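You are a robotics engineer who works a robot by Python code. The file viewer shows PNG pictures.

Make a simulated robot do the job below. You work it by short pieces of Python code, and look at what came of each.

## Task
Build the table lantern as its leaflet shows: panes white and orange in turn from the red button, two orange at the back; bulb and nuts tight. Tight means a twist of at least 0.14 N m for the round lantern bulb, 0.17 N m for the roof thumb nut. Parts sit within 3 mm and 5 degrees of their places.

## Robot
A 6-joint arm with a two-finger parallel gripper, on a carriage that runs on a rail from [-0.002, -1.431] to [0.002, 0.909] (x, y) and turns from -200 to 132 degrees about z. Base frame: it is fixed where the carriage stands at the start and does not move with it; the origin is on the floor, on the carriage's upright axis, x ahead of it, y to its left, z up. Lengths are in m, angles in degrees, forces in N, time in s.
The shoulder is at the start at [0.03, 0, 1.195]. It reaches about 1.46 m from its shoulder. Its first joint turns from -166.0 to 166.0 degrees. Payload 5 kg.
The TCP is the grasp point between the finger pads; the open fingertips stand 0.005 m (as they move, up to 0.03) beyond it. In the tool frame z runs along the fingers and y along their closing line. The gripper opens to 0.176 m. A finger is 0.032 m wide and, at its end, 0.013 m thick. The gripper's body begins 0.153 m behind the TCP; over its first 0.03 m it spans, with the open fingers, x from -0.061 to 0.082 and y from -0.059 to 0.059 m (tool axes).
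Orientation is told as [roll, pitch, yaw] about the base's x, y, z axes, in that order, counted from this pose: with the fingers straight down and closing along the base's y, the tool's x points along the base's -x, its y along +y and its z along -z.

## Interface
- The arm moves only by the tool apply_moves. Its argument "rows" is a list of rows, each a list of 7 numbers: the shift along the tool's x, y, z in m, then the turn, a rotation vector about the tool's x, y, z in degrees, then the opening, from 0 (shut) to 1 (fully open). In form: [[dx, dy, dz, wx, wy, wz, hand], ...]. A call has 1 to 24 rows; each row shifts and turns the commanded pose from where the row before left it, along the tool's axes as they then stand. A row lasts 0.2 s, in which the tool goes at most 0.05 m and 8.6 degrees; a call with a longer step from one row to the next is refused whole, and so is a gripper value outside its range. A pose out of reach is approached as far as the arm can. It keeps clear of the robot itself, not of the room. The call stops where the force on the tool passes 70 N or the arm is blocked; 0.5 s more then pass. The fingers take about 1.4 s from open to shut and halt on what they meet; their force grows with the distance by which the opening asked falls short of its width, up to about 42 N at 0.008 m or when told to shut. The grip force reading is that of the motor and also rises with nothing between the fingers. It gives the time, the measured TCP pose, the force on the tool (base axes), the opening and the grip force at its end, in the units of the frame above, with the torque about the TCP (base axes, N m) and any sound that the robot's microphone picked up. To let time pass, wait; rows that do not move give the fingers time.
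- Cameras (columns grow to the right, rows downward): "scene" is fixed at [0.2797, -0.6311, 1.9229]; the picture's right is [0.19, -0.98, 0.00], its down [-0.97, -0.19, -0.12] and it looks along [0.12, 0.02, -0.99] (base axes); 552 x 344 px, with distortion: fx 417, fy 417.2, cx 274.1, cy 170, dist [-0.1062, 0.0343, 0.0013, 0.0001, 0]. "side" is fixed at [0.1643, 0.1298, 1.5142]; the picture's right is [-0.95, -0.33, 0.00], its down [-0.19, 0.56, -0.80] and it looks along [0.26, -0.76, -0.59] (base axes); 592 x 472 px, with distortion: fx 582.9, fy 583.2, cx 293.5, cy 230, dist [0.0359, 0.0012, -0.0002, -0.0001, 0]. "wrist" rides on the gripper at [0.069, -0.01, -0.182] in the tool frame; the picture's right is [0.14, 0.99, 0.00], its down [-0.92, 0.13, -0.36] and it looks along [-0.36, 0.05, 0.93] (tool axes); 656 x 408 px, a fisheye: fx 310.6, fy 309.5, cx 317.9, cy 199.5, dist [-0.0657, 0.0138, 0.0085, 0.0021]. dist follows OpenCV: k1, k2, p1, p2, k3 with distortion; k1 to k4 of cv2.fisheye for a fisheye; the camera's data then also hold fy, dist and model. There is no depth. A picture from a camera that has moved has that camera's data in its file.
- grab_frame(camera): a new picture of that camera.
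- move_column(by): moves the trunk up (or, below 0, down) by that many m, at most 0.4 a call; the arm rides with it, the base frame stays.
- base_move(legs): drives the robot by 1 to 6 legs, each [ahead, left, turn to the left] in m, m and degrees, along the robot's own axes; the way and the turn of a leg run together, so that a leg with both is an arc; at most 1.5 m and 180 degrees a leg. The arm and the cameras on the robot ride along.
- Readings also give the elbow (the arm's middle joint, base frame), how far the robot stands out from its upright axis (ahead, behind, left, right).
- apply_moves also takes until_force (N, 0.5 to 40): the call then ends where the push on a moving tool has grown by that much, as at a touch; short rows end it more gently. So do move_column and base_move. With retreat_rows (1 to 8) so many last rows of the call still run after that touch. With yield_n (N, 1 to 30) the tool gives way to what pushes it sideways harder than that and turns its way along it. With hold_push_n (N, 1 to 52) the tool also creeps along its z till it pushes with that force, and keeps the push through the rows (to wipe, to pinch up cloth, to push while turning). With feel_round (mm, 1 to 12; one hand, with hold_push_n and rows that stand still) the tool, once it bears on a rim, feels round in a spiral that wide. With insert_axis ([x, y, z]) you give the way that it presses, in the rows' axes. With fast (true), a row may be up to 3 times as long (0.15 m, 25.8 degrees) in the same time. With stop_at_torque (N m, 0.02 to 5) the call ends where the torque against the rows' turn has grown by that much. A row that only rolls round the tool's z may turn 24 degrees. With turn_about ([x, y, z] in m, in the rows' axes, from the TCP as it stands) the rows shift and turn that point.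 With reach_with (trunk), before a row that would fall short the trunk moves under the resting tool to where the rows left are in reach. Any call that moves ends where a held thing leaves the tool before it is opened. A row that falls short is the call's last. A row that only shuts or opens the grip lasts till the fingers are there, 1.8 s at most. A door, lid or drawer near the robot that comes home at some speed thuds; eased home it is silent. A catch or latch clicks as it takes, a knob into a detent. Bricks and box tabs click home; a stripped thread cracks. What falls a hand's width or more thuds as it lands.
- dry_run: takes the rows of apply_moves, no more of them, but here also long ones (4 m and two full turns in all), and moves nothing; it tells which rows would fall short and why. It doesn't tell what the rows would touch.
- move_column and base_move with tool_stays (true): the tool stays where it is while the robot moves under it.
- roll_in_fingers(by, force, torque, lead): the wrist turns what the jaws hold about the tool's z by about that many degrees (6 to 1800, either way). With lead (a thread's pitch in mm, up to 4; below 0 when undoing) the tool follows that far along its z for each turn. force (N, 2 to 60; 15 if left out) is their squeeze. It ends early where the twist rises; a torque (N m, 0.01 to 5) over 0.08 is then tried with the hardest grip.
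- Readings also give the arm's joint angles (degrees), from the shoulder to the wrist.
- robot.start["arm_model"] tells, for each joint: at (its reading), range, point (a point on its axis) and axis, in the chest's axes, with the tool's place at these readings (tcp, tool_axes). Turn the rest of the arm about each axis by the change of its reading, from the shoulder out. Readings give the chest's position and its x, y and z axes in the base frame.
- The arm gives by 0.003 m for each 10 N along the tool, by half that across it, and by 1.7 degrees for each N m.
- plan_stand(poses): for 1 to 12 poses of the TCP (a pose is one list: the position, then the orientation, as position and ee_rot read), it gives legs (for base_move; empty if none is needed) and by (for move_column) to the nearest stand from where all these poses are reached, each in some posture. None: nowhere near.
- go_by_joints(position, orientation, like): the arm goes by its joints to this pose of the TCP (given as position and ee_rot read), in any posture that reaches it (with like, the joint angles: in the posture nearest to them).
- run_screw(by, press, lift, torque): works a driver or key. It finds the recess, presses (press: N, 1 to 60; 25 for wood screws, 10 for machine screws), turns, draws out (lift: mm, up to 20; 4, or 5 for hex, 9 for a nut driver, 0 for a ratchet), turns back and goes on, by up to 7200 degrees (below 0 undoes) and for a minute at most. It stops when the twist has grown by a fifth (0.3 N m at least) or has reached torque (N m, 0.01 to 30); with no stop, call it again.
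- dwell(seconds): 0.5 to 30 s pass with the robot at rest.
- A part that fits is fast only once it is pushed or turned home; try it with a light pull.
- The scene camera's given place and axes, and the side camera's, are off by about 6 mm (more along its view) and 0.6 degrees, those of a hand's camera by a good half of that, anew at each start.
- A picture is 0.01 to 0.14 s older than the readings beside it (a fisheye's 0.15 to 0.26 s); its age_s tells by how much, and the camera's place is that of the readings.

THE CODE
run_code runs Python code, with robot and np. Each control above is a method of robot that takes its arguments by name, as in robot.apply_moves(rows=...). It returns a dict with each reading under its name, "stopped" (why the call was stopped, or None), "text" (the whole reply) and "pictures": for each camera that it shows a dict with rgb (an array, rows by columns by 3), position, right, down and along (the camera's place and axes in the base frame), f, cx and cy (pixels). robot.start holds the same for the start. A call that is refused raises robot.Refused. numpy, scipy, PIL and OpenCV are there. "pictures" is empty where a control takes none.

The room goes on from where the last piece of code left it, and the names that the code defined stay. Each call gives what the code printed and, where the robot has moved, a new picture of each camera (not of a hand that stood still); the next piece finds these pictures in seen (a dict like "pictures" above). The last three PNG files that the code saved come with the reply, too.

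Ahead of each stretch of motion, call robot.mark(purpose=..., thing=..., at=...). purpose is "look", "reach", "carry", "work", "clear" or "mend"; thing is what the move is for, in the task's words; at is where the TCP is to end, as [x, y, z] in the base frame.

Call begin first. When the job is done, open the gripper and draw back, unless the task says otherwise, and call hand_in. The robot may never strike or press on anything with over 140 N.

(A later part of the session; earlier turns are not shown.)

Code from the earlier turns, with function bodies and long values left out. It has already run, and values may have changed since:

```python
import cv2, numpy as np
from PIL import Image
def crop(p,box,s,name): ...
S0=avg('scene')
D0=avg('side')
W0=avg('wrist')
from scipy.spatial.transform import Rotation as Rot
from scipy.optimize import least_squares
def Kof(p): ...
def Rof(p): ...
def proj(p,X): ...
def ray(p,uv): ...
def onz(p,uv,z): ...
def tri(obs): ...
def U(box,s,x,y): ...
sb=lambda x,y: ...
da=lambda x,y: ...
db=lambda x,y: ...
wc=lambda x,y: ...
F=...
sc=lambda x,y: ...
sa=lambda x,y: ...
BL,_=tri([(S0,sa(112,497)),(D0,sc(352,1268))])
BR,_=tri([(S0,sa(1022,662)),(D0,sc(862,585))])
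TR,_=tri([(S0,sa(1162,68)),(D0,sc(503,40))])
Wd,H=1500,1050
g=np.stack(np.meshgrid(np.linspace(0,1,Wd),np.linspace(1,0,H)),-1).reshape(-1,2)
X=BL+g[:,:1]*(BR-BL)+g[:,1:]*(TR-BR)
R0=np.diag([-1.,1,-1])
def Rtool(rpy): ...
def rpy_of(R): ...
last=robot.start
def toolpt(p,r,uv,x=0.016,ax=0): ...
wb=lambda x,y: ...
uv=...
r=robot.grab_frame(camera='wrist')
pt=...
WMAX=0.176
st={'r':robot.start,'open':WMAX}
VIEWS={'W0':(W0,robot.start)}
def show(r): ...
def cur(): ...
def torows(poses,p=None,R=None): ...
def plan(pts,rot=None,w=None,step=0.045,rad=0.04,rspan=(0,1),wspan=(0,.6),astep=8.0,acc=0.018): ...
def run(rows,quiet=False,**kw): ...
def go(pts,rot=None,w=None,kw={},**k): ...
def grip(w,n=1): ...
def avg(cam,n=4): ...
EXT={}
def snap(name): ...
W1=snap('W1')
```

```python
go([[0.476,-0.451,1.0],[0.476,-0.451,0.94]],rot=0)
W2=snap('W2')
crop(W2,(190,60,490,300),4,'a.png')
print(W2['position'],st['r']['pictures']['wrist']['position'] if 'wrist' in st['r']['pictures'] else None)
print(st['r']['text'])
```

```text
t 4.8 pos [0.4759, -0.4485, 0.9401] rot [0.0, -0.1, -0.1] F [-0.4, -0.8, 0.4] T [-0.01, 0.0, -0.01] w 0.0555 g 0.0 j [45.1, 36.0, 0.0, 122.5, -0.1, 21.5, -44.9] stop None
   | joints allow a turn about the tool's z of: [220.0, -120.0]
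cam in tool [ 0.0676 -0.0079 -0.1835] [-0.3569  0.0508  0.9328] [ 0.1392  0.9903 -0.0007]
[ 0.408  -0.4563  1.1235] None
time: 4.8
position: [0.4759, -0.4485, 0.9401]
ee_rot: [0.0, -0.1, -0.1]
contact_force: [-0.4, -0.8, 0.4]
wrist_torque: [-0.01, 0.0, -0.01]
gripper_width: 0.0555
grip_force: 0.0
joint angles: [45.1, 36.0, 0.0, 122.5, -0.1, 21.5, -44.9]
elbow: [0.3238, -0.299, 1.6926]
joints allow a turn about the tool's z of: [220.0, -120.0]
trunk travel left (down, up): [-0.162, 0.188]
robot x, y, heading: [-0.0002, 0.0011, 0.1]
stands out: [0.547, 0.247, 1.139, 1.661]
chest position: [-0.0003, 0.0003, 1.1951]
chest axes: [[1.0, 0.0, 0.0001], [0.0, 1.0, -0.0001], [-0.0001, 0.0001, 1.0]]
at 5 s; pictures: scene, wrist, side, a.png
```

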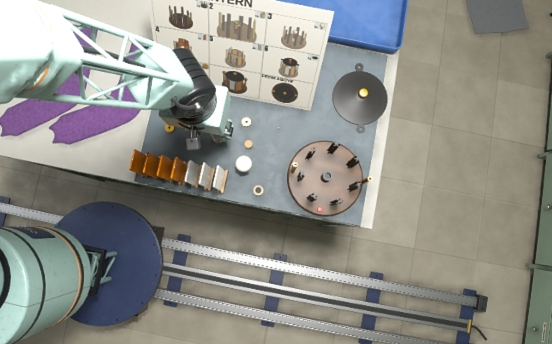

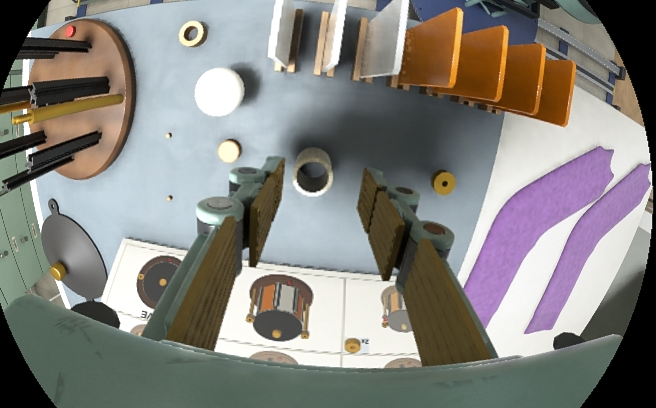

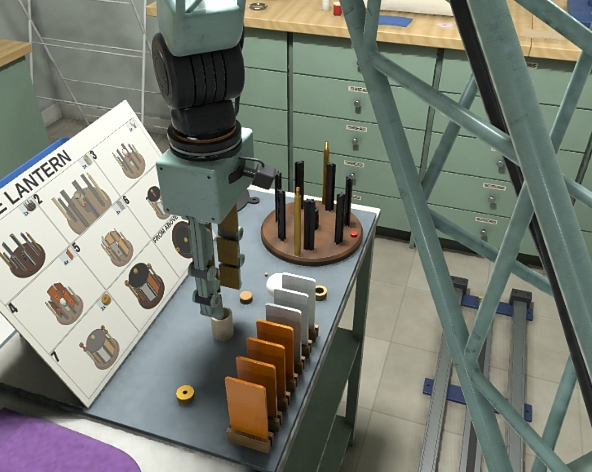

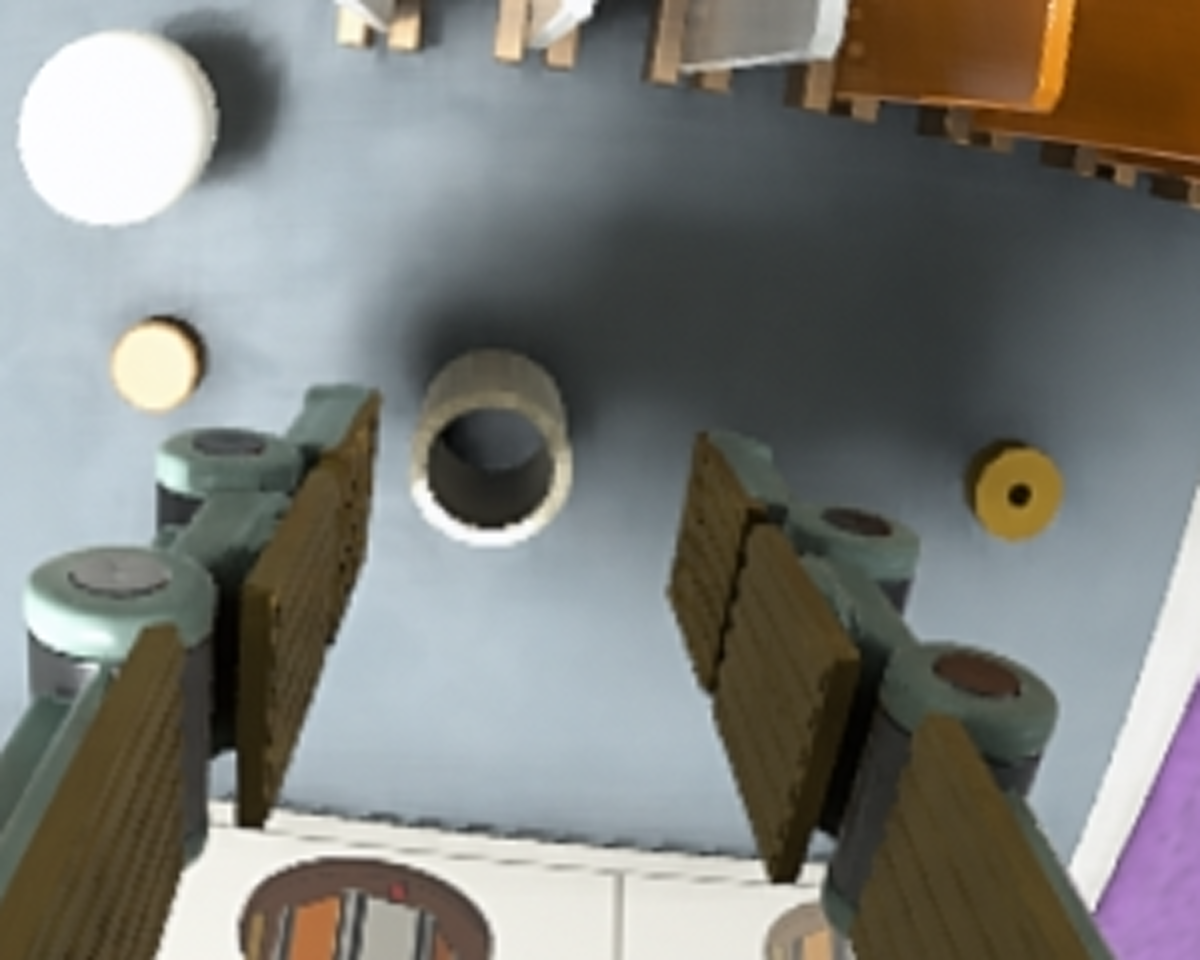

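```python
OBS={}  # name -> {view:uv}
for k,(a,b,c) in F.items():
    OBS[k]={v:u for v,u in zip(('S','D','W0'),(a,b,c)) if u is not None}
for k,(a,b) in pt.items(): OBS[k]={'S':a,'D':b}
OBS['lBR']={'S':sa(1022,662),'D':sc(862,585),'W0':wc(552,742)}
OBS['lTR']={'S':sa(1162,68),'D':sc(503,40)}
w1=lambda x,y:U((170,130),4,x,y);w2=lambda x,y:U((190,60),4,x,y)
for k,u in {'button':w1(295,47),'rodL':w1(501,531),'ball1':w1(673,409),'ball2':w1(645,560),'nutA':w1(1298,505),'ring':w1(779,153),'lBR':w1(448,663)}.items(): OBS[k]['W1']=u
for k,u in {'sleeve':w2(491,467),'nutA':w2(1019,494),'disc':w2(155,367),'bulb':w2(118,128),'ring':np.array([191.5,33.5]),'ball1':np.array([168.5,135]),'ball2':np.array([169.5,198]),'button':np.array([70,31]),'ear':np.array([53,205])}.items(): OBS[k]['W2']=u
def pic(v): return S0 if v=='S' else D0 if v=='D' else VIEWS[v][0]
def montage(items,name,h=10,s=10,cols=7):
    T=[]
    for lab,p,uv in items:
        M=np.array([[1/s,0,uv[0]-h],[0,1/s,uv[1]-h]])
        t=cv2.warpAffine(p['rgb'],M,(2*h*s,2*h*s),flags=cv2.INTER_CUBIC|cv2.WARP_INVERSE_MAP)
        cv2.drawMarker(t,(h*s,h*s),(0,255,0),cv2.MARKER_CROSS,14,1);cv2.putText(t,lab,(2,14),0,.5,(255,0,255),1);t[0]=0;t[:,0]=0;T.append(t)
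    while len(T)%cols:T.append(np.zeros_like(T[0]))
    Image.fromarray(np.vstack([np.hstack(T[i:i+cols]) for i in range(0,len(T),cols)])).save(name)
montage([(k+' '+v,pic(v),u) for k in OBS if k not in pt for v,u in OBS[k].items() if v[0]=='W'],'a.png')
montage([(k+' '+v,pic(v),u) for k in OBS if k not in pt for v,u in OBS[k].items() if v[0]!='W'],'b.png')
FING={'W0':{'tip':(wb(768,110),(451.5,190.5)),'k1':(wb(548,174),(503.5,218.5)),'k2':(wb(322,312),(553,261.5))},
'W2':{'tip':(w2(380,392),w2(698,433)),'k1':(w2(227,442),w2(857,521)),'k2':(w2(119,572),w2(976,670))}}
montage([(v+k,pic(v),u) for v in FING for k in FING[v] for u in FING[v][k]],'c.png',h=15,s=8,cols=6)
```

```text
at 5 s; pictures: a.png, b.png, c.png
```

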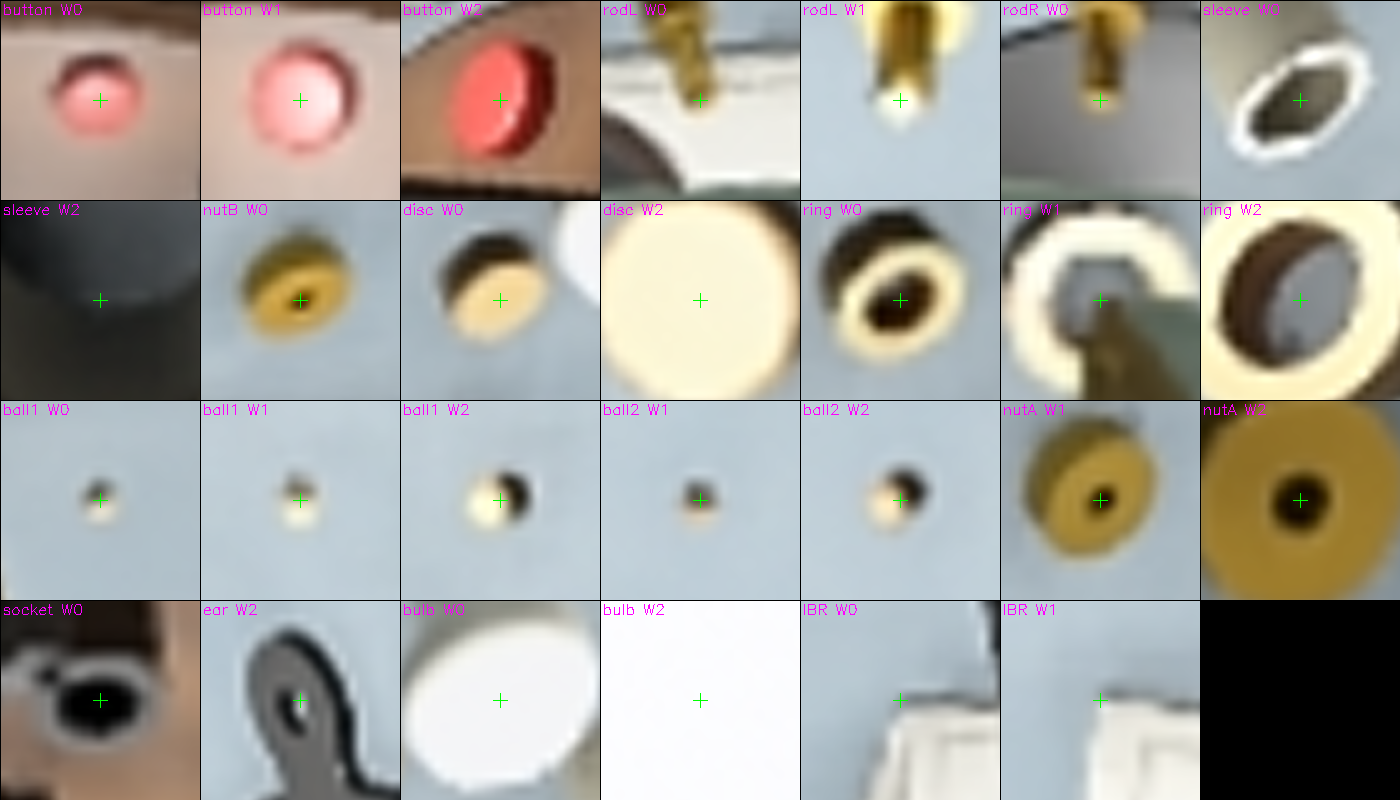

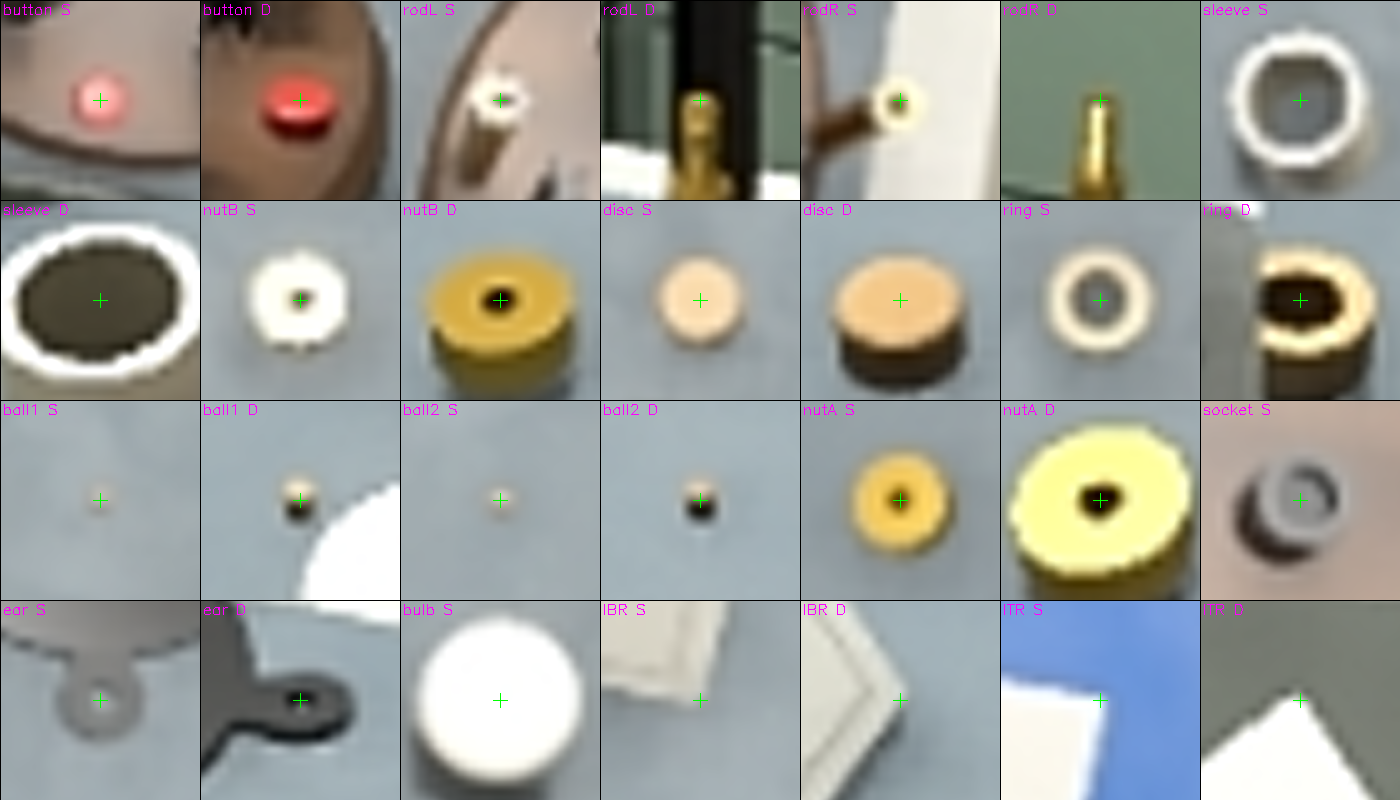

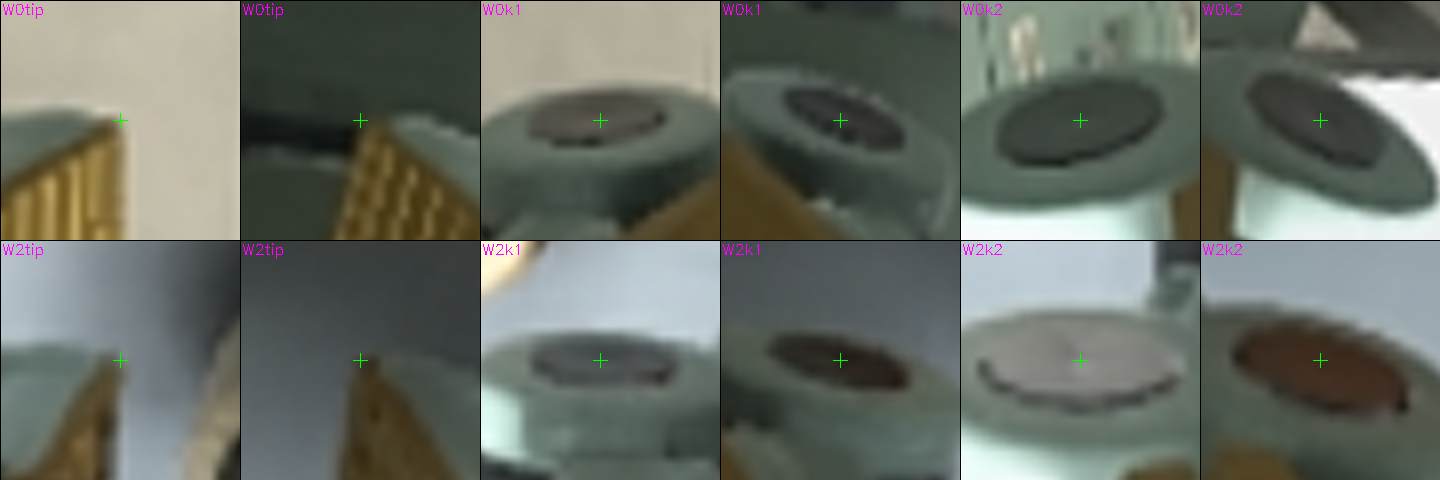

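```python
def adj(k,v,dx,dy): OBS[k][v]=OBS[k][v]+np.array([dx,dy])
adj('button','W2',-1,0);adj('button','W0',0,.3);adj('ball1','W0',0,.8);adj('ball1','W1',0,1.1);adj('ball1','W2',-1.2,.3);adj('ball2','W1',0,1.5);adj('ball2','W2',-1.3,.5)
adj('ball1','D',0,-.8);adj('ball2','D',0,-.8);adj('ball2','S',0,-.2);adj('ball1','S',0,-.2);adj('ear','W2',-.7,1);adj('socket','W0',-.2,.5);adj('rodL','W1',0,.3);adj('button','D',0,-.3);adj('ring','W2',-.7,-.5);adj('disc','W2',-.3,0)
OBS.pop('bulb')
FING['W0']['tip']=(wb(768,110)+[.3,-.4],np.array([451.7,190.]));FING['W0']['k1']=(wb(548,174)+[-.4,-.5],np.array([504,218.]))
SIG={k:.8 for k in list(pt)+['lBR','lTR']}
def mgiven():
    ts=[];Rs=[]
    for p,r in VIEWS.values():
        R=Rtool(r['ee_rot']);ts.append(R.T@(p['position']-np.array(r['position'])));Rs.append(R.T@Rof(p).T)
    return np.mean(ts,0),Rot.from_matrix(Rs).mean().as_matrix()
def toolprior(v):
    tg,Rg=MG;p,r=VIEWS[v];R2=Rof(p).T@Rg.T
    R=Rot.from_matrix([R2,Rtool(r['ee_rot'])]).mean().as_matrix()
    return (0.4*(p['position']-R@tg)+0.6*np.array(r['position'])),R
def mk(p,pos,Rc):
    q=dict(p);q['position']=pos;q['right'],q['down'],q['along']=Rc.T;return q
def rv(x): return Rot.from_rotvec(x).as_matrix()
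CAL={}
def BA(verbose=True):
    global MG
    MG=mgiven();tg,Rg=MG
    names=[k for k in OBS if len(OBS[k])>=2];vs=[v for v in VIEWS if any(v in OBS[k] for k in names)];TP={v:toolprior(v) for v in vs}
    X0=np.array([tri([(pic(v),u) for v,u in OBS[k].items()])[0] for k in names]);fv=list(FING)
    n0=18+6*len(vs);n1=n0+3*len(names)
    x0=np.r_[np.zeros(n0),X0.ravel(),0,.016,.019,.015,.05,.019,.017,.098,[.005 if v=='W0' else .028 for v in fv]]
    def cams(x):
        C={'S':mk(S0,S0['position']+x[0:3],rv(x[3:6])@Rof(S0).T),'D':mk(D0,D0['position']+x[6:9],rv(x[9:12])@Rof(D0).T)}
        tm=tg+x[12:15];Rm=rv(x[15:18])@Rg;T={}
        for i,v in enumerate(vs):
            y=x[18+6*i:24+6*i];q=TP[v][0]+y[:3];R=rv(y[3:])@TP[v][1];C[v]=mk(VIEWS[v][0],q+R@tm,R@Rm);T[v]=(q,R)
        return C,tm,Rm,T
    IDX={v:([i for i,k in enumerate(names) if v in OBS[k]]) for v in ['S','D']+vs}
    UV={v:np.array([OBS[names[i]][v] for i in IDX[v]]) for v in IDX};SG={v:np.array([SIG.get(names[i],.3) for i in IDX[v]])[:,None] for v in IDX}
    def res(x,parts=False):
        C,tm,Rm,T=cams(x);X=x[n0:n1].reshape(-1,3);d=np.radians
        r=[x[0:3]/.006,x[3:6]/d(.6),x[6:9]/.006,x[9:12]/d(.6),x[12:15]/.0035,x[15:18]/d(.35)]
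        y=x[18:n0].reshape(-1,6);r+=[y[:,:3].ravel()/.0003,y[:,3:].ravel()/d(.07)]
        o=[((proj(C[v],X[IDX[v]])-UV[v])/SG[v]).ravel() for v in IDX]
        g=x[n1:];ct=mk(W0,tm,Rm);f=[]
        for i,v in enumerate(fv):
            h=VIEWS[v][1]['gripper_width']/2;z=g[8+i]
            for k,(a,b,c) in {'tip':(g[1],h+g[0],z),'k1':(g[2],h+g[3],z-g[4]),'k2':(g[5],h+g[6],z-g[7])}.items():
                if k in FING[v]: f.append(((proj(ct,[[a,-b,c],[a,b,c]])-np.array(FING[v][k]))/.5).ravel())
        r.append(np.array([g[0]/.0005,(g[1]-.016)/.001,(g[8]-.005)/.001]))
        if parts: return np.concatenate(o),np.concatenate(f)
        return np.concatenate(r+o+f)
    s=least_squares(res,x0,x_scale=.001,loss='soft_l1',f_scale=2);x=s.x
    C,tm,Rm,T=cams(x);sd=np.sqrt(np.diag(np.linalg.inv(s.jac.T@s.jac)))
    CAL.update(C=C,tm=tm,Rm=Rm,T=T,X=dict(zip(names,x[n0:n1].reshape(-1,3))),g=x[n1:])
    o,f=res(x,True);print('rms',o.std(),f.std(),'tm',tm,'sd',sd[12:15],'dR',np.degrees(x[15:18]),'\nfing',x[n1:]);print('S',x[:3],np.degrees(x[3:6]),'D',x[6:9],np.degrees(x[9:12]))
    if verbose:
        for i,k in enumerate(names): print(k,CAL['X'][k],'sd',sd[n0+3*i:n0+3*i+3],{v:np.round(proj(C[v],CAL['X'][k])[0]-u,1).tolist() for v,u in OBS[k].items() if np.abs(proj(C[v],CAL['X'][k])[0]-u).max()>.6})
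def cam(v):
    if v in CAL['C']: return CAL['C'][v]
    q,R=toolprior(v);return mk(VIEWS[v][0],q+R@CAL['tm'],R@CAL['Rm'])
BA()
```

```text
rms 0.4928573941848264 0.6411959160504733 tm [ 0.0701 -0.0121 -0.182 ] sd [0.0011 0.0003 0.0013] dR [-0.0388 -0.2827  0.3713] 
fing [0.0007 0.0159 0.0172 0.0187 0.0445 0.0175 0.0194 0.0954 0.005  0.0306]
S [ 0.0034 -0.0067  0.0046] [-0.3783 -0.3425  0.2631] D [-0.0005  0.0024  0.0006] [-0.1668 -0.2219 -0.3118]
button [ 0.3435 -0.7521  0.8531] sd [0.0012 0.0006 0.0015] {}
rodL [ 0.427  -0.6647  0.9909] sd [0.0011 0.0004 0.0015] {'S': [-0.0, -0.8]}
rodR [ 0.4275 -0.8401  0.9909] sd [0.0013 0.0006 0.0016] {}
sleeve [ 0.4836 -0.455   0.8724] sd [0.0011 0.0004 0.0017] {}
nutB [ 0.5351 -0.5205  0.8438] sd [0.0013 0.0007 0.0017] {}
disc [ 0.4778 -0.5374  0.8412] sd [0.0012 0.0005 0.0017] {}
ring [ 0.3624 -0.5874  0.842 ] sd [0.0011 0.0005 0.0015] {}
ball1 [ 0.4678 -0.6076  0.8354] sd [0.0012 0.0005 0.0016] {}
ball2 [ 0.5378 -0.6075  0.8358] sd [0.0012 0.0006 0.0017] {}
nutA [ 0.481  -0.3215  0.8437] sd [0.0012 0.0007 0.0017] {}
socket [ 0.4271 -0.7524  0.8922] sd [0.0015 0.0007 0.002 ] {}
ear [ 0.5778 -0.8249  0.8356] sd [0.0014 0.0014 0.0021] {}
o1 [ 0.3672 -0.2838  0.952 ] sd [0.0016 0.0016 0.0027] {}
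o2 [ 0.367  -0.3172  0.9528] sd [0.0016 0.0016 0.0027] {}
o3 [ 0.3673 -0.3516  0.9522] sd [0.0016 0.0016 0.0026] {}
o4 [ 0.3674 -0.3861  0.952 ] sd [0.0016 0.0016 0.0026] {}
w1 [ 0.3678 -0.4202  0.9518] sd [0.0016 0.0017 0.0026] {}
w2 [ 0.3676 -0.4548  0.9513] sd [0.0016 0.0017 0.0026] {'S': [0.0, 0.7]}
w3 [ 0.3678 -0.4892  0.9519] sd [0.0016 0.0018 0.0026] {'S': [0.0, 0.8]}
lBR [ 0.6025 -0.6827  0.8326] sd [0.0019 0.0011 0.0025] {}
lTR [ 0.7515 -0.6828  1.0956] sd [0.0024 0.002  0.0027] {'S': [0.2, 1.1], 'D': [-0.7, -0.2]}
at 5 s; pictures: none, as the robot has not moved
```

```python
robot.mark(purpose='reach',thing='sleeve',at=[0.4836,-0.455,0.882])
go([[0.4836,-0.455,0.915],[0.4836,-0.455,0.882]],rot=0,rad=0.015,acc=0.01)
W3=snap('W3')
def circ(c,r,n=72):
    a=np.linspace(0,2*np.pi,n,endpoint=False);return np.c_[c[0]+r*np.cos(a),c[1]+r*np.sin(a),np.full(n,c[2])]
def over(p,box,s,name,sets=()):
    x0,y0,x1,y1=box
    c=cv2.resize(p['rgb'][y0:y1,x0:x1],None,fx=s,fy=s,interpolation=cv2.INTER_CUBIC)
    cols=[(0,255,0),(255,0,255),(0,255,255),(255,0,0)]
    for i,X in enumerate(sets):
        for u in (proj(p,X)-[x0,y0]+.5)*s-.5: cv2.circle(c,(int(round(u[0])),int(round(u[1]))),1,cols[i%4],-1)
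    Image.fromarray(c).save(name)
q,R=cur()
over(cam('W3'),(260,140,400,260),8,'a.png',[circ(CAL['X']['sleeve'],.017),circ([q[0],q[1],.8724],.013)])
```

```text
t 6.3 pos [0.4825, -0.4545, 0.8827] rot [0.0, -0.1, -0.1] F [0.0, 0.1, -0.2] T [0.01, 0.01, 0.0] w 0.0555 g 0.0 j [45.1, 41.4, 0.0, 121.9, 0.1, 16.8, -45.1] stop None
   | joints allow a turn about the tool's z of: [220.0, -120.0]
cam in tool [ 0.0675 -0.0094 -0.182 ] [-0.3565  0.0513  0.9329] [ 0.1382  0.9905 -0.0016]
at 6 s; pictures: scene, wrist, side, a.png
```

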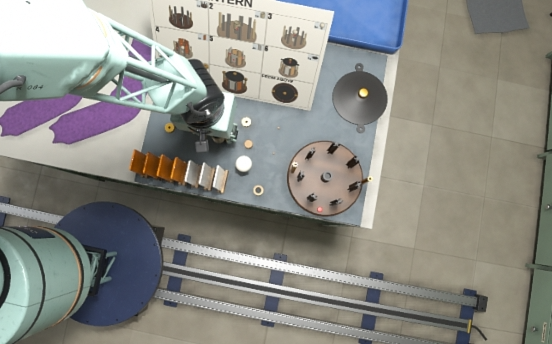

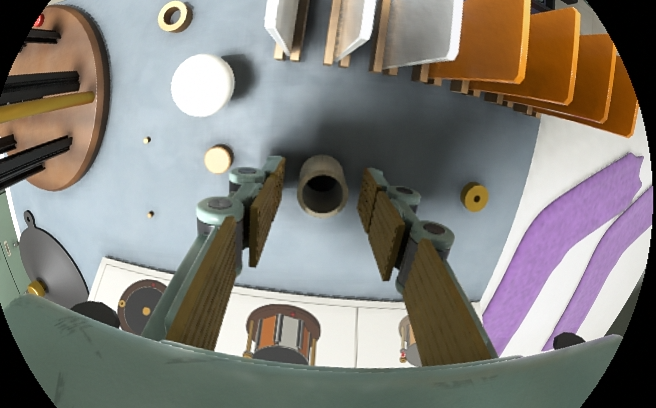

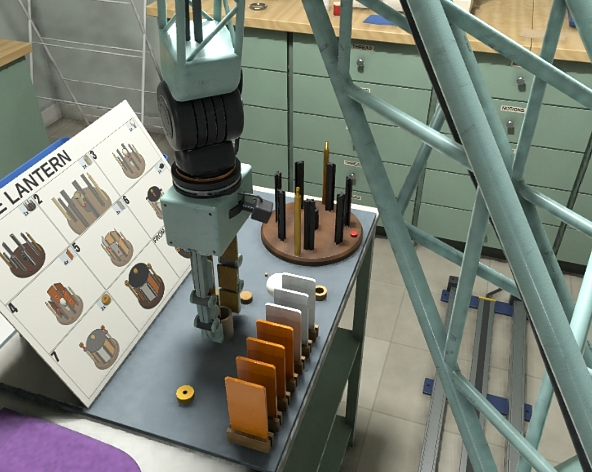

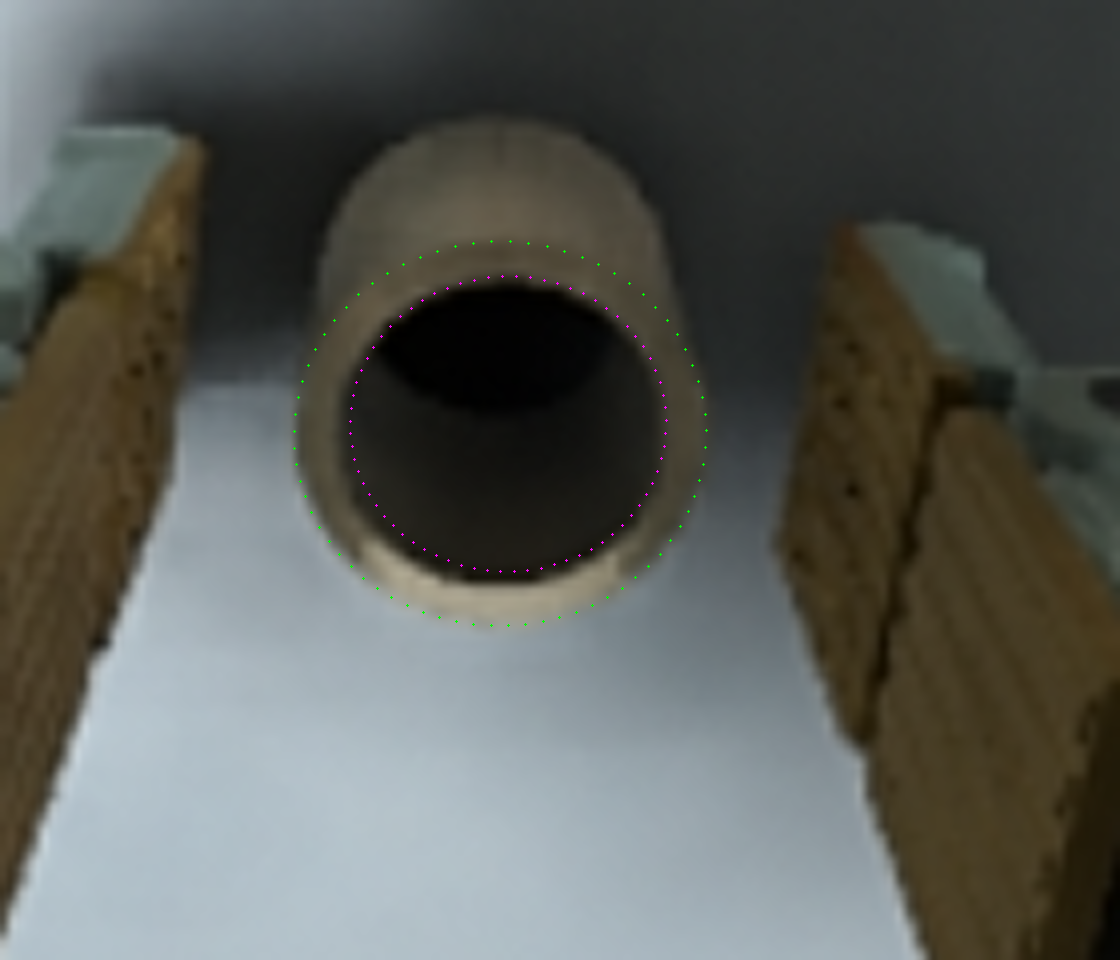

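```python
grip(0.027)
robot.mark(purpose='carry',thing='sleeve',at=[0.427,-0.7524,0.902])
go([[0.483,-0.457,1.062],[0.4262,-0.7524,1.066],[0.4262,-0.7524,1.02]],rot=0,rad=0.06)
W4=snap('W4')
q,R=cur()
over(cam('W4'),(220,70,440,260),6,'a.png',[circ(CAL['X']['socket'],.012),circ([q[0]+.001,q[1],q[2]-.0103],.013),[CAL['X']['button']]])
```

```text
t 7.1 pos [0.4823, -0.4546, 0.8826] rot [0.0, -0.1, -0.1] F [-0.2, 0.1, 0.1] T [0.02, 0.03, -0.02] w 0.034 g 28.5 j [45.1, 41.4, 0.0, 121.9, 0.0, 16.8, -45.1] stop None
   | mean force: [0.16, 0.28, 0.19]
   | joints allow a turn about the tool's z of: [220.0, -120.0]
t 10.3 pos [0.4283, -0.752, 1.0172] rot [0.1, 0.0, 0.4] F [-0.8, 0.1, -0.8] T [-0.03, -0.03, -0.02] w 0.034 g 28.6 j [62.2, 43.2, 0.0, 89.7, 0.1, 47.2, -62.7] stop None
   | joints allow a turn about the tool's z of: [230.0, -110.0]
cam in tool [ 0.0688 -0.0102 -0.183 ] [-0.3608  0.0481  0.9315] [0.1378 0.9905 0.0022]
at 10 s; pictures: scene, wrist, side, a.png
```

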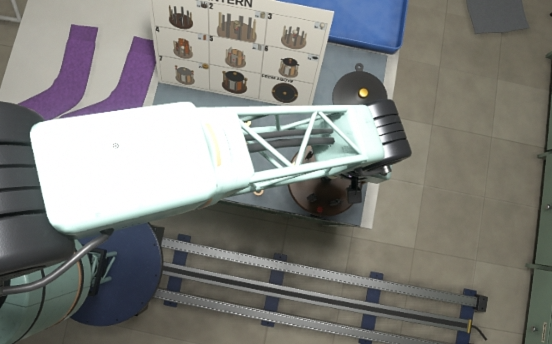

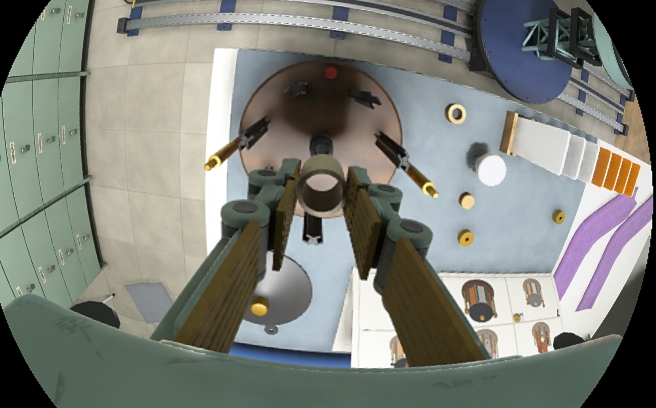

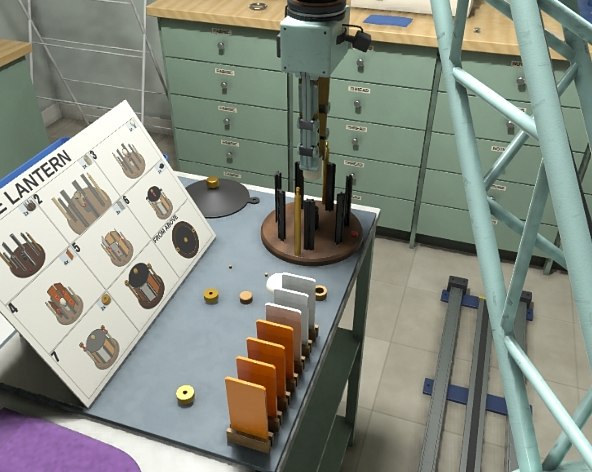

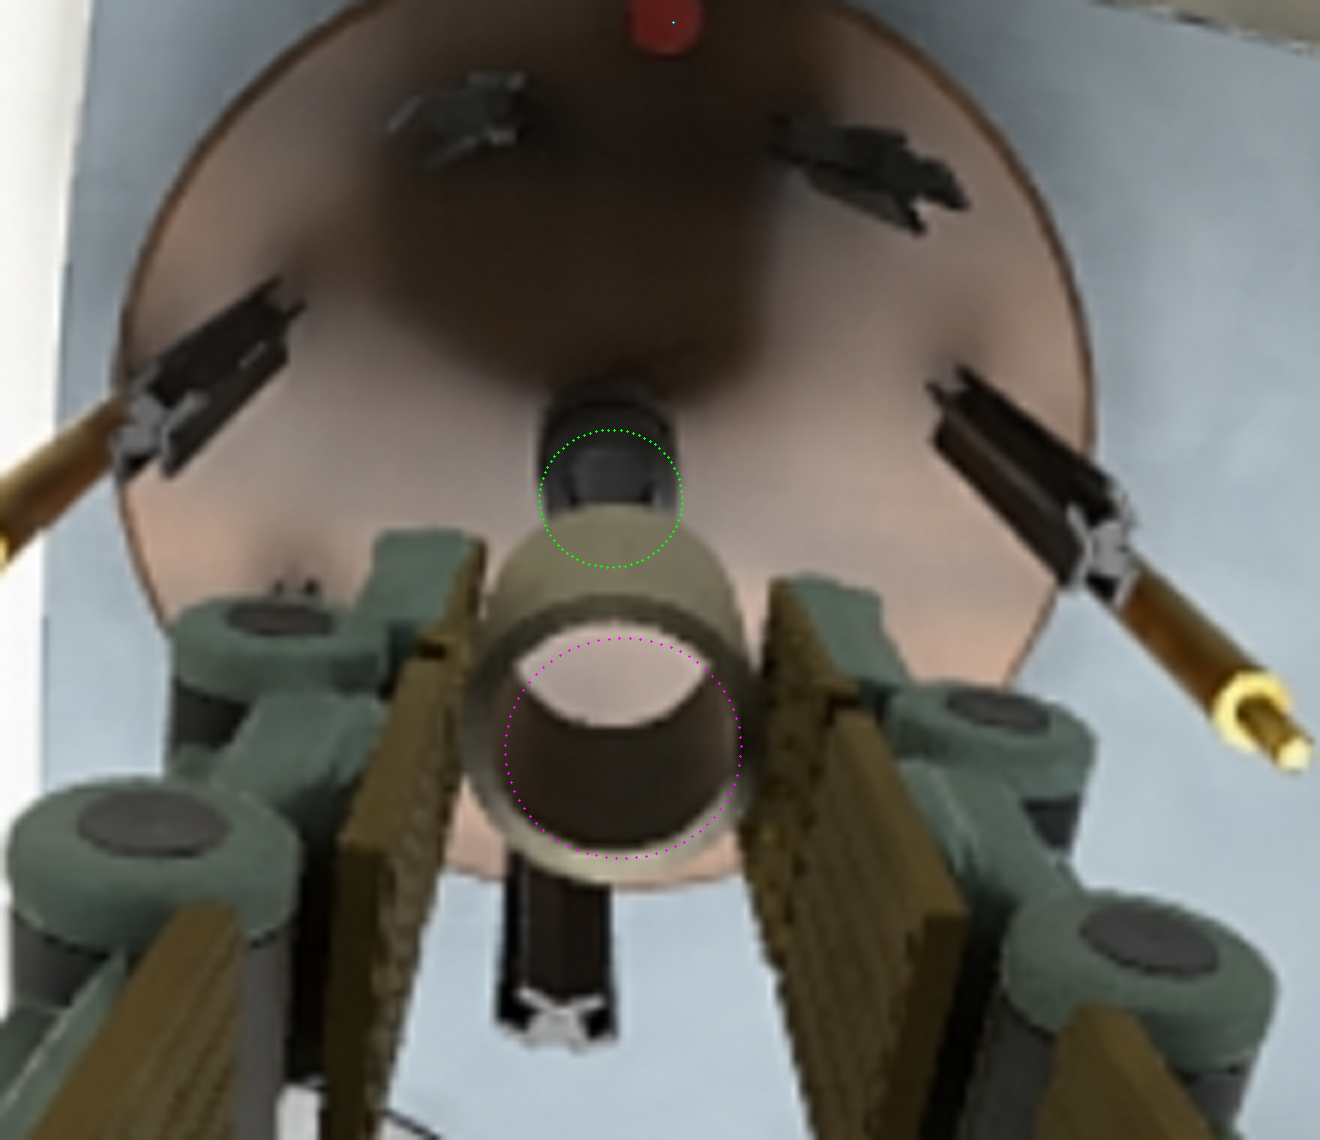

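```python
def propose(v,keys,name='a.png',h=12,s=8):
    c=cam(v);it=[]
    for k in keys:
        OBS[k][v]=proj(c,CAL['X'][k])[0];it.append((k+' '+v,c,OBS[k][v]))
    return it
it=propose('W3',['sleeve','disc','ring','ball1','ball2','nutA','ear'])+propose('W4',['button','rodL','rodR','disc','ring','nutA','nutB'])
montage(it,'a.png',h=14,s=10,cols=5)
AM=robot.start['arm_model']
def FK(r):
    p=np.array(AM['tcp']);R=np.array(AM['tool_axes']).T
    for i in range(6,-1,-1):
        a=np.array(AM['axis'][i]);
        if not a.any(): continue
        Q=rv(a/np.linalg.norm(a)*np.radians(r['joint angles'][i]-AM['at'][i]));o=np.array(AM['point'][i]);p=o+Q@(p-o);R=Q@R
    return p+np.array(r['chest position']),R
for v,(p,r) in VIEWS.items():
    q,R=FK(r);print(v,'FK-read',q-r['position'],rpy_of(R)-r['ee_rot'],'cam in FK',R.T@(p['position']-q),R.T@p['along'])
```

```text
W0 FK-read [-0.0012  0.0005  0.0002] [ 0.1042  0.0013 -0.1   ] cam in FK [ 0.0683 -0.0081 -0.1835] [-0.3591  0.0484  0.932 ]
W1 FK-read [-0.0003  0.0014  0.0002] [-0.0063  0.0367  0.0049] cam in FK [ 0.0682 -0.009  -0.1836] [-0.3597  0.0489  0.9318]
W2 FK-read [ 0.0001  0.0006 -0.0001] [-0.0234  0.1295 -0.007 ] cam in FK [ 0.0681 -0.0086 -0.1835] [-0.359   0.0512  0.932 ]
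W3 FK-read [ 0.0001  0.0009 -0.0007] [0.0937 0.1538 0.0043] cam in FK [ 0.068  -0.01   -0.1826] [-0.359   0.0498  0.932 ]
W4 FK-read [-0.0008 -0.0013  0.0003] [ 0.026  -0.0166  0.032 ] cam in FK [ 0.068  -0.0087 -0.1827] [-0.3605  0.0474  0.9316]
at 10 s; pictures: a.png
```

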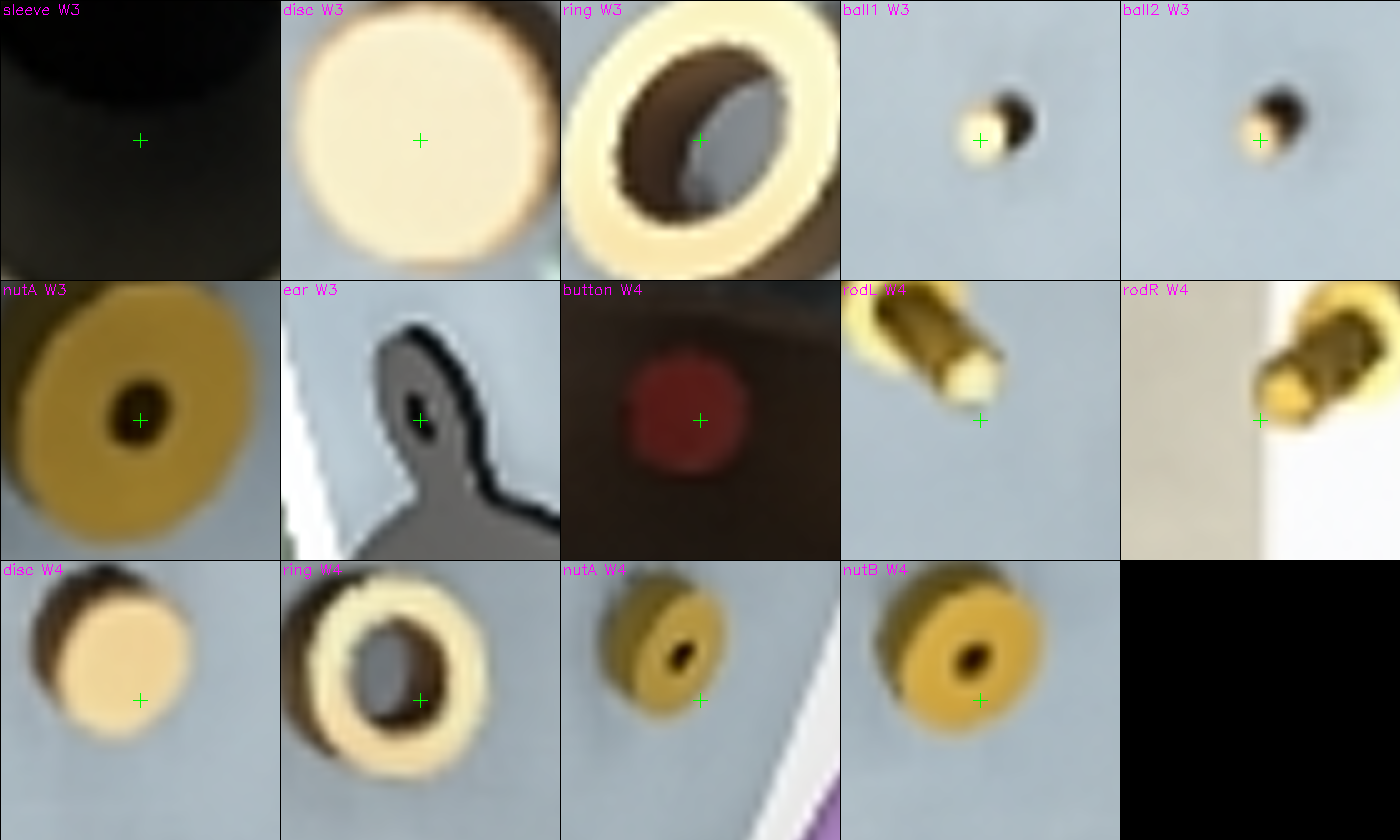

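```python
def setm(it,clicks,h=14,s=10,cols=5):
    for i,((lab,c,uv),xy) in enumerate(zip(it,clicks)):
        k,v=lab.split()
        if xy is None: OBS[k].pop(v,None);continue
        OBS[k][v]=uv+(np.array(xy)-[(i%cols)*2*h*s+h*s,(i//cols)*2*h*s+h*s])/s
setm(it,[None,(420,134),(701,135),(982,135),(1259,133),(139,414),(420,417),(687,412),(972,379),(1286,397),(124,665),(398,675),(681,655),(972,659)])
OBS['sleeve']['W3']=U((260,140),8,502,433)
import inspect
PS=[.002,.3]
def BA(verbose=True):
    global MG
    MG=mgiven();tg,Rg=MG
    names=[k for k in OBS if len(OBS[k])>=2];vs=[v for v in VIEWS if any(v in OBS[k] for k in names)];TP={v:toolprior(v) for v in vs}
    X0=np.array([tri([(pic(v),u) for v,u in OBS[k].items()])[0] for k in names]);fv=list(FING)
    n0=18+6*len(vs);n1=n0+3*len(names)
    x0=np.r_[np.zeros(n0),X0.ravel(),0,.016,.019,.015,.05,.019,.017,.098,[.005 if v=='W0' else .028 for v in fv]]
    def cams(x):
        C={'S':mk(S0,S0['position']+x[0:3],rv(x[3:6])@Rof(S0).T),'D':mk(D0,D0['position']+x[6:9],rv(x[9:12])@Rof(D0).T)}
        tm=tg+x[12:15];Rm=rv(x[15:18])@Rg;T={}
        for i,v in enumerate(vs):
            y=x[18+6*i:24+6*i];q=TP[v][0]+y[:3];R=rv(y[3:])@TP[v][1];C[v]=mk(VIEWS[v][0],q+R@tm,R@Rm);T[v]=(q,R)
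        return C,tm,Rm,T
    IDX={v:([i for i,k in enumerate(names) if v in OBS[k]]) for v in ['S','D']+vs}
    UV={v:np.array([OBS[names[i]][v] for i in IDX[v]]) for v in IDX};SG={v:np.array([SIG.get(names[i],.3) for i in IDX[v]])[:,None] for v in IDX}
    def res(x,parts=False):
        C,tm,Rm,T=cams(x);X=x[n0:n1].reshape(-1,3);d=np.radians
        r=[x[0:3]/.006,x[3:6]/d(.6),x[6:9]/.006,x[9:12]/d(.6),x[12:15]/.0035,x[15:18]/d(.35)]
        y=x[18:n0].reshape(-1,6);r+=[y[:,:3].ravel()/PS[0],(y[:,3:]/[.7,.7,1.3]).ravel()/d(PS[1])]
        o=[((proj(C[v],X[IDX[v]])-UV[v])/SG[v]).ravel() for v in IDX]
        g=x[n1:];ct=mk(W0,tm,Rm);f=[]
        for i,v in enumerate(fv):
            h=VIEWS[v][1]['gripper_width']/2;z=g[8+i]
            for k,(a,b,c) in {'tip':(g[1],h+g[0],z),'k1':(g[2],h+g[3],z-g[4]),'k2':(g[5],h+g[6],z-g[7])}.items():
                if k in FING[v]: f.append(((proj(ct,[[a,-b,c],[a,b,c]])-np.array(FING[v][k]))/.5).ravel())
        r.append(np.array([g[0]/.0005,(g[1]-.016)/.001,(g[8]-.005)/.001]))
        if parts: return np.concatenate(o),np.concatenate(f)
        return np.concatenate(r+o+f)
    s=least_squares(res,x0,x_scale=.001,loss='soft_l1',f_scale=2);x=s.x
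    C,tm,Rm,T=cams(x);sd=np.sqrt(np.diag(np.linalg.inv(s.jac.T@s.jac)))
    CAL.update(C=C,tm=tm,Rm=Rm,T=T,X=dict(zip(names,x[n0:n1].reshape(-1,3))),g=x[n1:])
    o,f=res(x,True);print('rms',o.std(),f.std(),'tm',tm,'sd',sd[12:15],'dR',np.degrees(x[15:18]),'\nfing',x[n1:]);print('S',x[:3],np.degrees(x[3:6]),'D',x[6:9],np.degrees(x[9:12]))
    for v in vs: print(v,'true-read',T[v][0]-VIEWS[v][1]['position'],np.round(rpy_of(T[v][1])-VIEWS[v][1]['ee_rot'],2))
    if verbose:
        for i,k in enumerate(names): print(k,CAL['X'][k],'sd',sd[n0+3*i:n0+3*i+3],{v:np.round(proj(C[v],CAL['X'][k])[0]-u,1).tolist() for v,u in OBS[k].items() if np.abs(proj(C[v],CAL['X'][k])[0]-u).max()>.6})
BA()
```

```text
rms 0.44997718819614113 0.6289663987701313 tm [ 0.0695 -0.0121 -0.1823] sd [0.0012 0.0005 0.0013] dR [-0.0649 -0.0755  0.3952] 
fing [0.0007 0.016  0.0171 0.0188 0.0445 0.0172 0.0196 0.0954 0.005  0.0309]
S [ 0.0037 -0.0058  0.0027] [-0.3988 -0.2644  0.2612] D [0.0003 0.0027 0.0001] [-0.2151 -0.0461 -0.3074]
W0 true-read [ 0.001   0.001  -0.0004] [ 0.04 -0.08  0.02]
W1 true-read [-0.0008  0.0005 -0.0003] [-0.21 -0.05  0.09]
W2 true-read [-0.0004  0.0003 -0.0009] [-0.01  0.15  0.02]
W3 true-read [-0.0004 -0.0004 -0.0012] [0.02 0.06 0.05]
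W4 true-read [ 0.0003 -0.0011  0.0034] [ 0.37 -0.14 -0.43]
button [ 0.3424 -0.7516  0.8535] sd [0.0016 0.0011 0.0022] {}
rodL [ 0.4261 -0.664   0.9907] sd [0.0015 0.001  0.0019] {'S': [-0.0, -0.9]}
rodR [ 0.4259 -0.8389  0.9911] sd [0.0016 0.0012 0.0021] {}
sleeve [ 0.4823 -0.4548  0.8719] sd [0.0017 0.0012 0.0022] {}
nutB [ 0.5333 -0.5201  0.8433] sd [0.0018 0.0012 0.0023] {}
disc [ 0.4764 -0.5372  0.8407] sd [0.0017 0.0011 0.0022] {}
ring [ 0.3611 -0.5871  0.8422] sd [0.0016 0.001  0.0022] {}
ball1 [ 0.4663 -0.6072  0.8352] sd [0.0017 0.0011 0.0022] {}
ball2 [ 0.5361 -0.6071  0.8355] sd [0.0018 0.0012 0.0024] {}
nutA [ 0.4795 -0.3214  0.8429] sd [0.0018 0.0015 0.0023] {}
socket [ 0.4257 -0.7516  0.8926] sd [0.0018 0.0012 0.0025] {}
ear [ 0.5761 -0.8241  0.8351] sd [0.002  0.0017 0.0027] {}
o1 [ 0.3662 -0.2838  0.9514] sd [0.0019 0.0021 0.0029] {}
o2 [ 0.3659 -0.3171  0.9523] sd [0.0019 0.002  0.0029] {}
o3 [ 0.3662 -0.3516  0.9518] sd [0.0019 0.002  0.0029] {}
o4 [ 0.3664 -0.386   0.9517] sd [0.0019 0.002  0.0029] {}
w1 [ 0.3667 -0.4201  0.9515] sd [0.0018 0.002  0.0028] {}
w2 [ 0.3665 -0.4546  0.951 ] sd [0.0019 0.002  0.0028] {'S': [0.0, 0.6]}
w3 [ 0.3667 -0.489   0.9517] sd [0.0019 0.002  0.0028] {'S': [0.0, 0.7]}
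lBR [ 0.6007 -0.6821  0.8323] sd [0.0024 0.0015 0.003 ] {}
lTR [ 0.7503 -0.6821  1.0943] sd [0.0029 0.0023 0.003 ] {'S': [0.2, 0.9], 'D': [-0.7, -0.2]}
at 10 s; pictures: none, as the robot has not moved
```

```python
print(seen['wrist']['position'],seen['wrist']['right'],W4['position'],W4['right'])
p=robot.grab_frame(camera='wrist')['pictures']['wrist'];print(p['position'],p['right'],np.abs(p['rgb'].astype(float)-W4['rgb']).mean())
r=robot.dwell(seconds=0.5);show(r)
p=robot.grab_frame(camera='wrist')['pictures']['wrist'];print(p['position'],p['right'],np.abs(p['rgb'].astype(float)-W4['rgb']).mean())
```

```text
[ 0.3596 -0.763   1.2002] [-0.1447  0.9895 -0.0005] [ 0.3596 -0.763   1.2002] [-0.1447  0.9895 -0.0005]
[ 0.3596 -0.763   1.2002] [-0.1447  0.9895 -0.0005] 15.713760860035071
t 10.8 pos [0.4282, -0.752, 1.0173] rot [0.1, 0.0, 0.4] F [-0.9, 0.5, 0.6] T [-0.01, 0.0, -0.05] w 0.034 g 28.5 j [62.2, 43.2, 0.0, 89.7, 0.1, 47.2, -62.7] stop None
   | mean force: [0.08, -0.29, 0.09]
[ 0.3596 -0.7633  1.2003] [-0.1444  0.9896  0.0005] 8.880494779212498
at 11 s; pictures: scene, wrist, side
```

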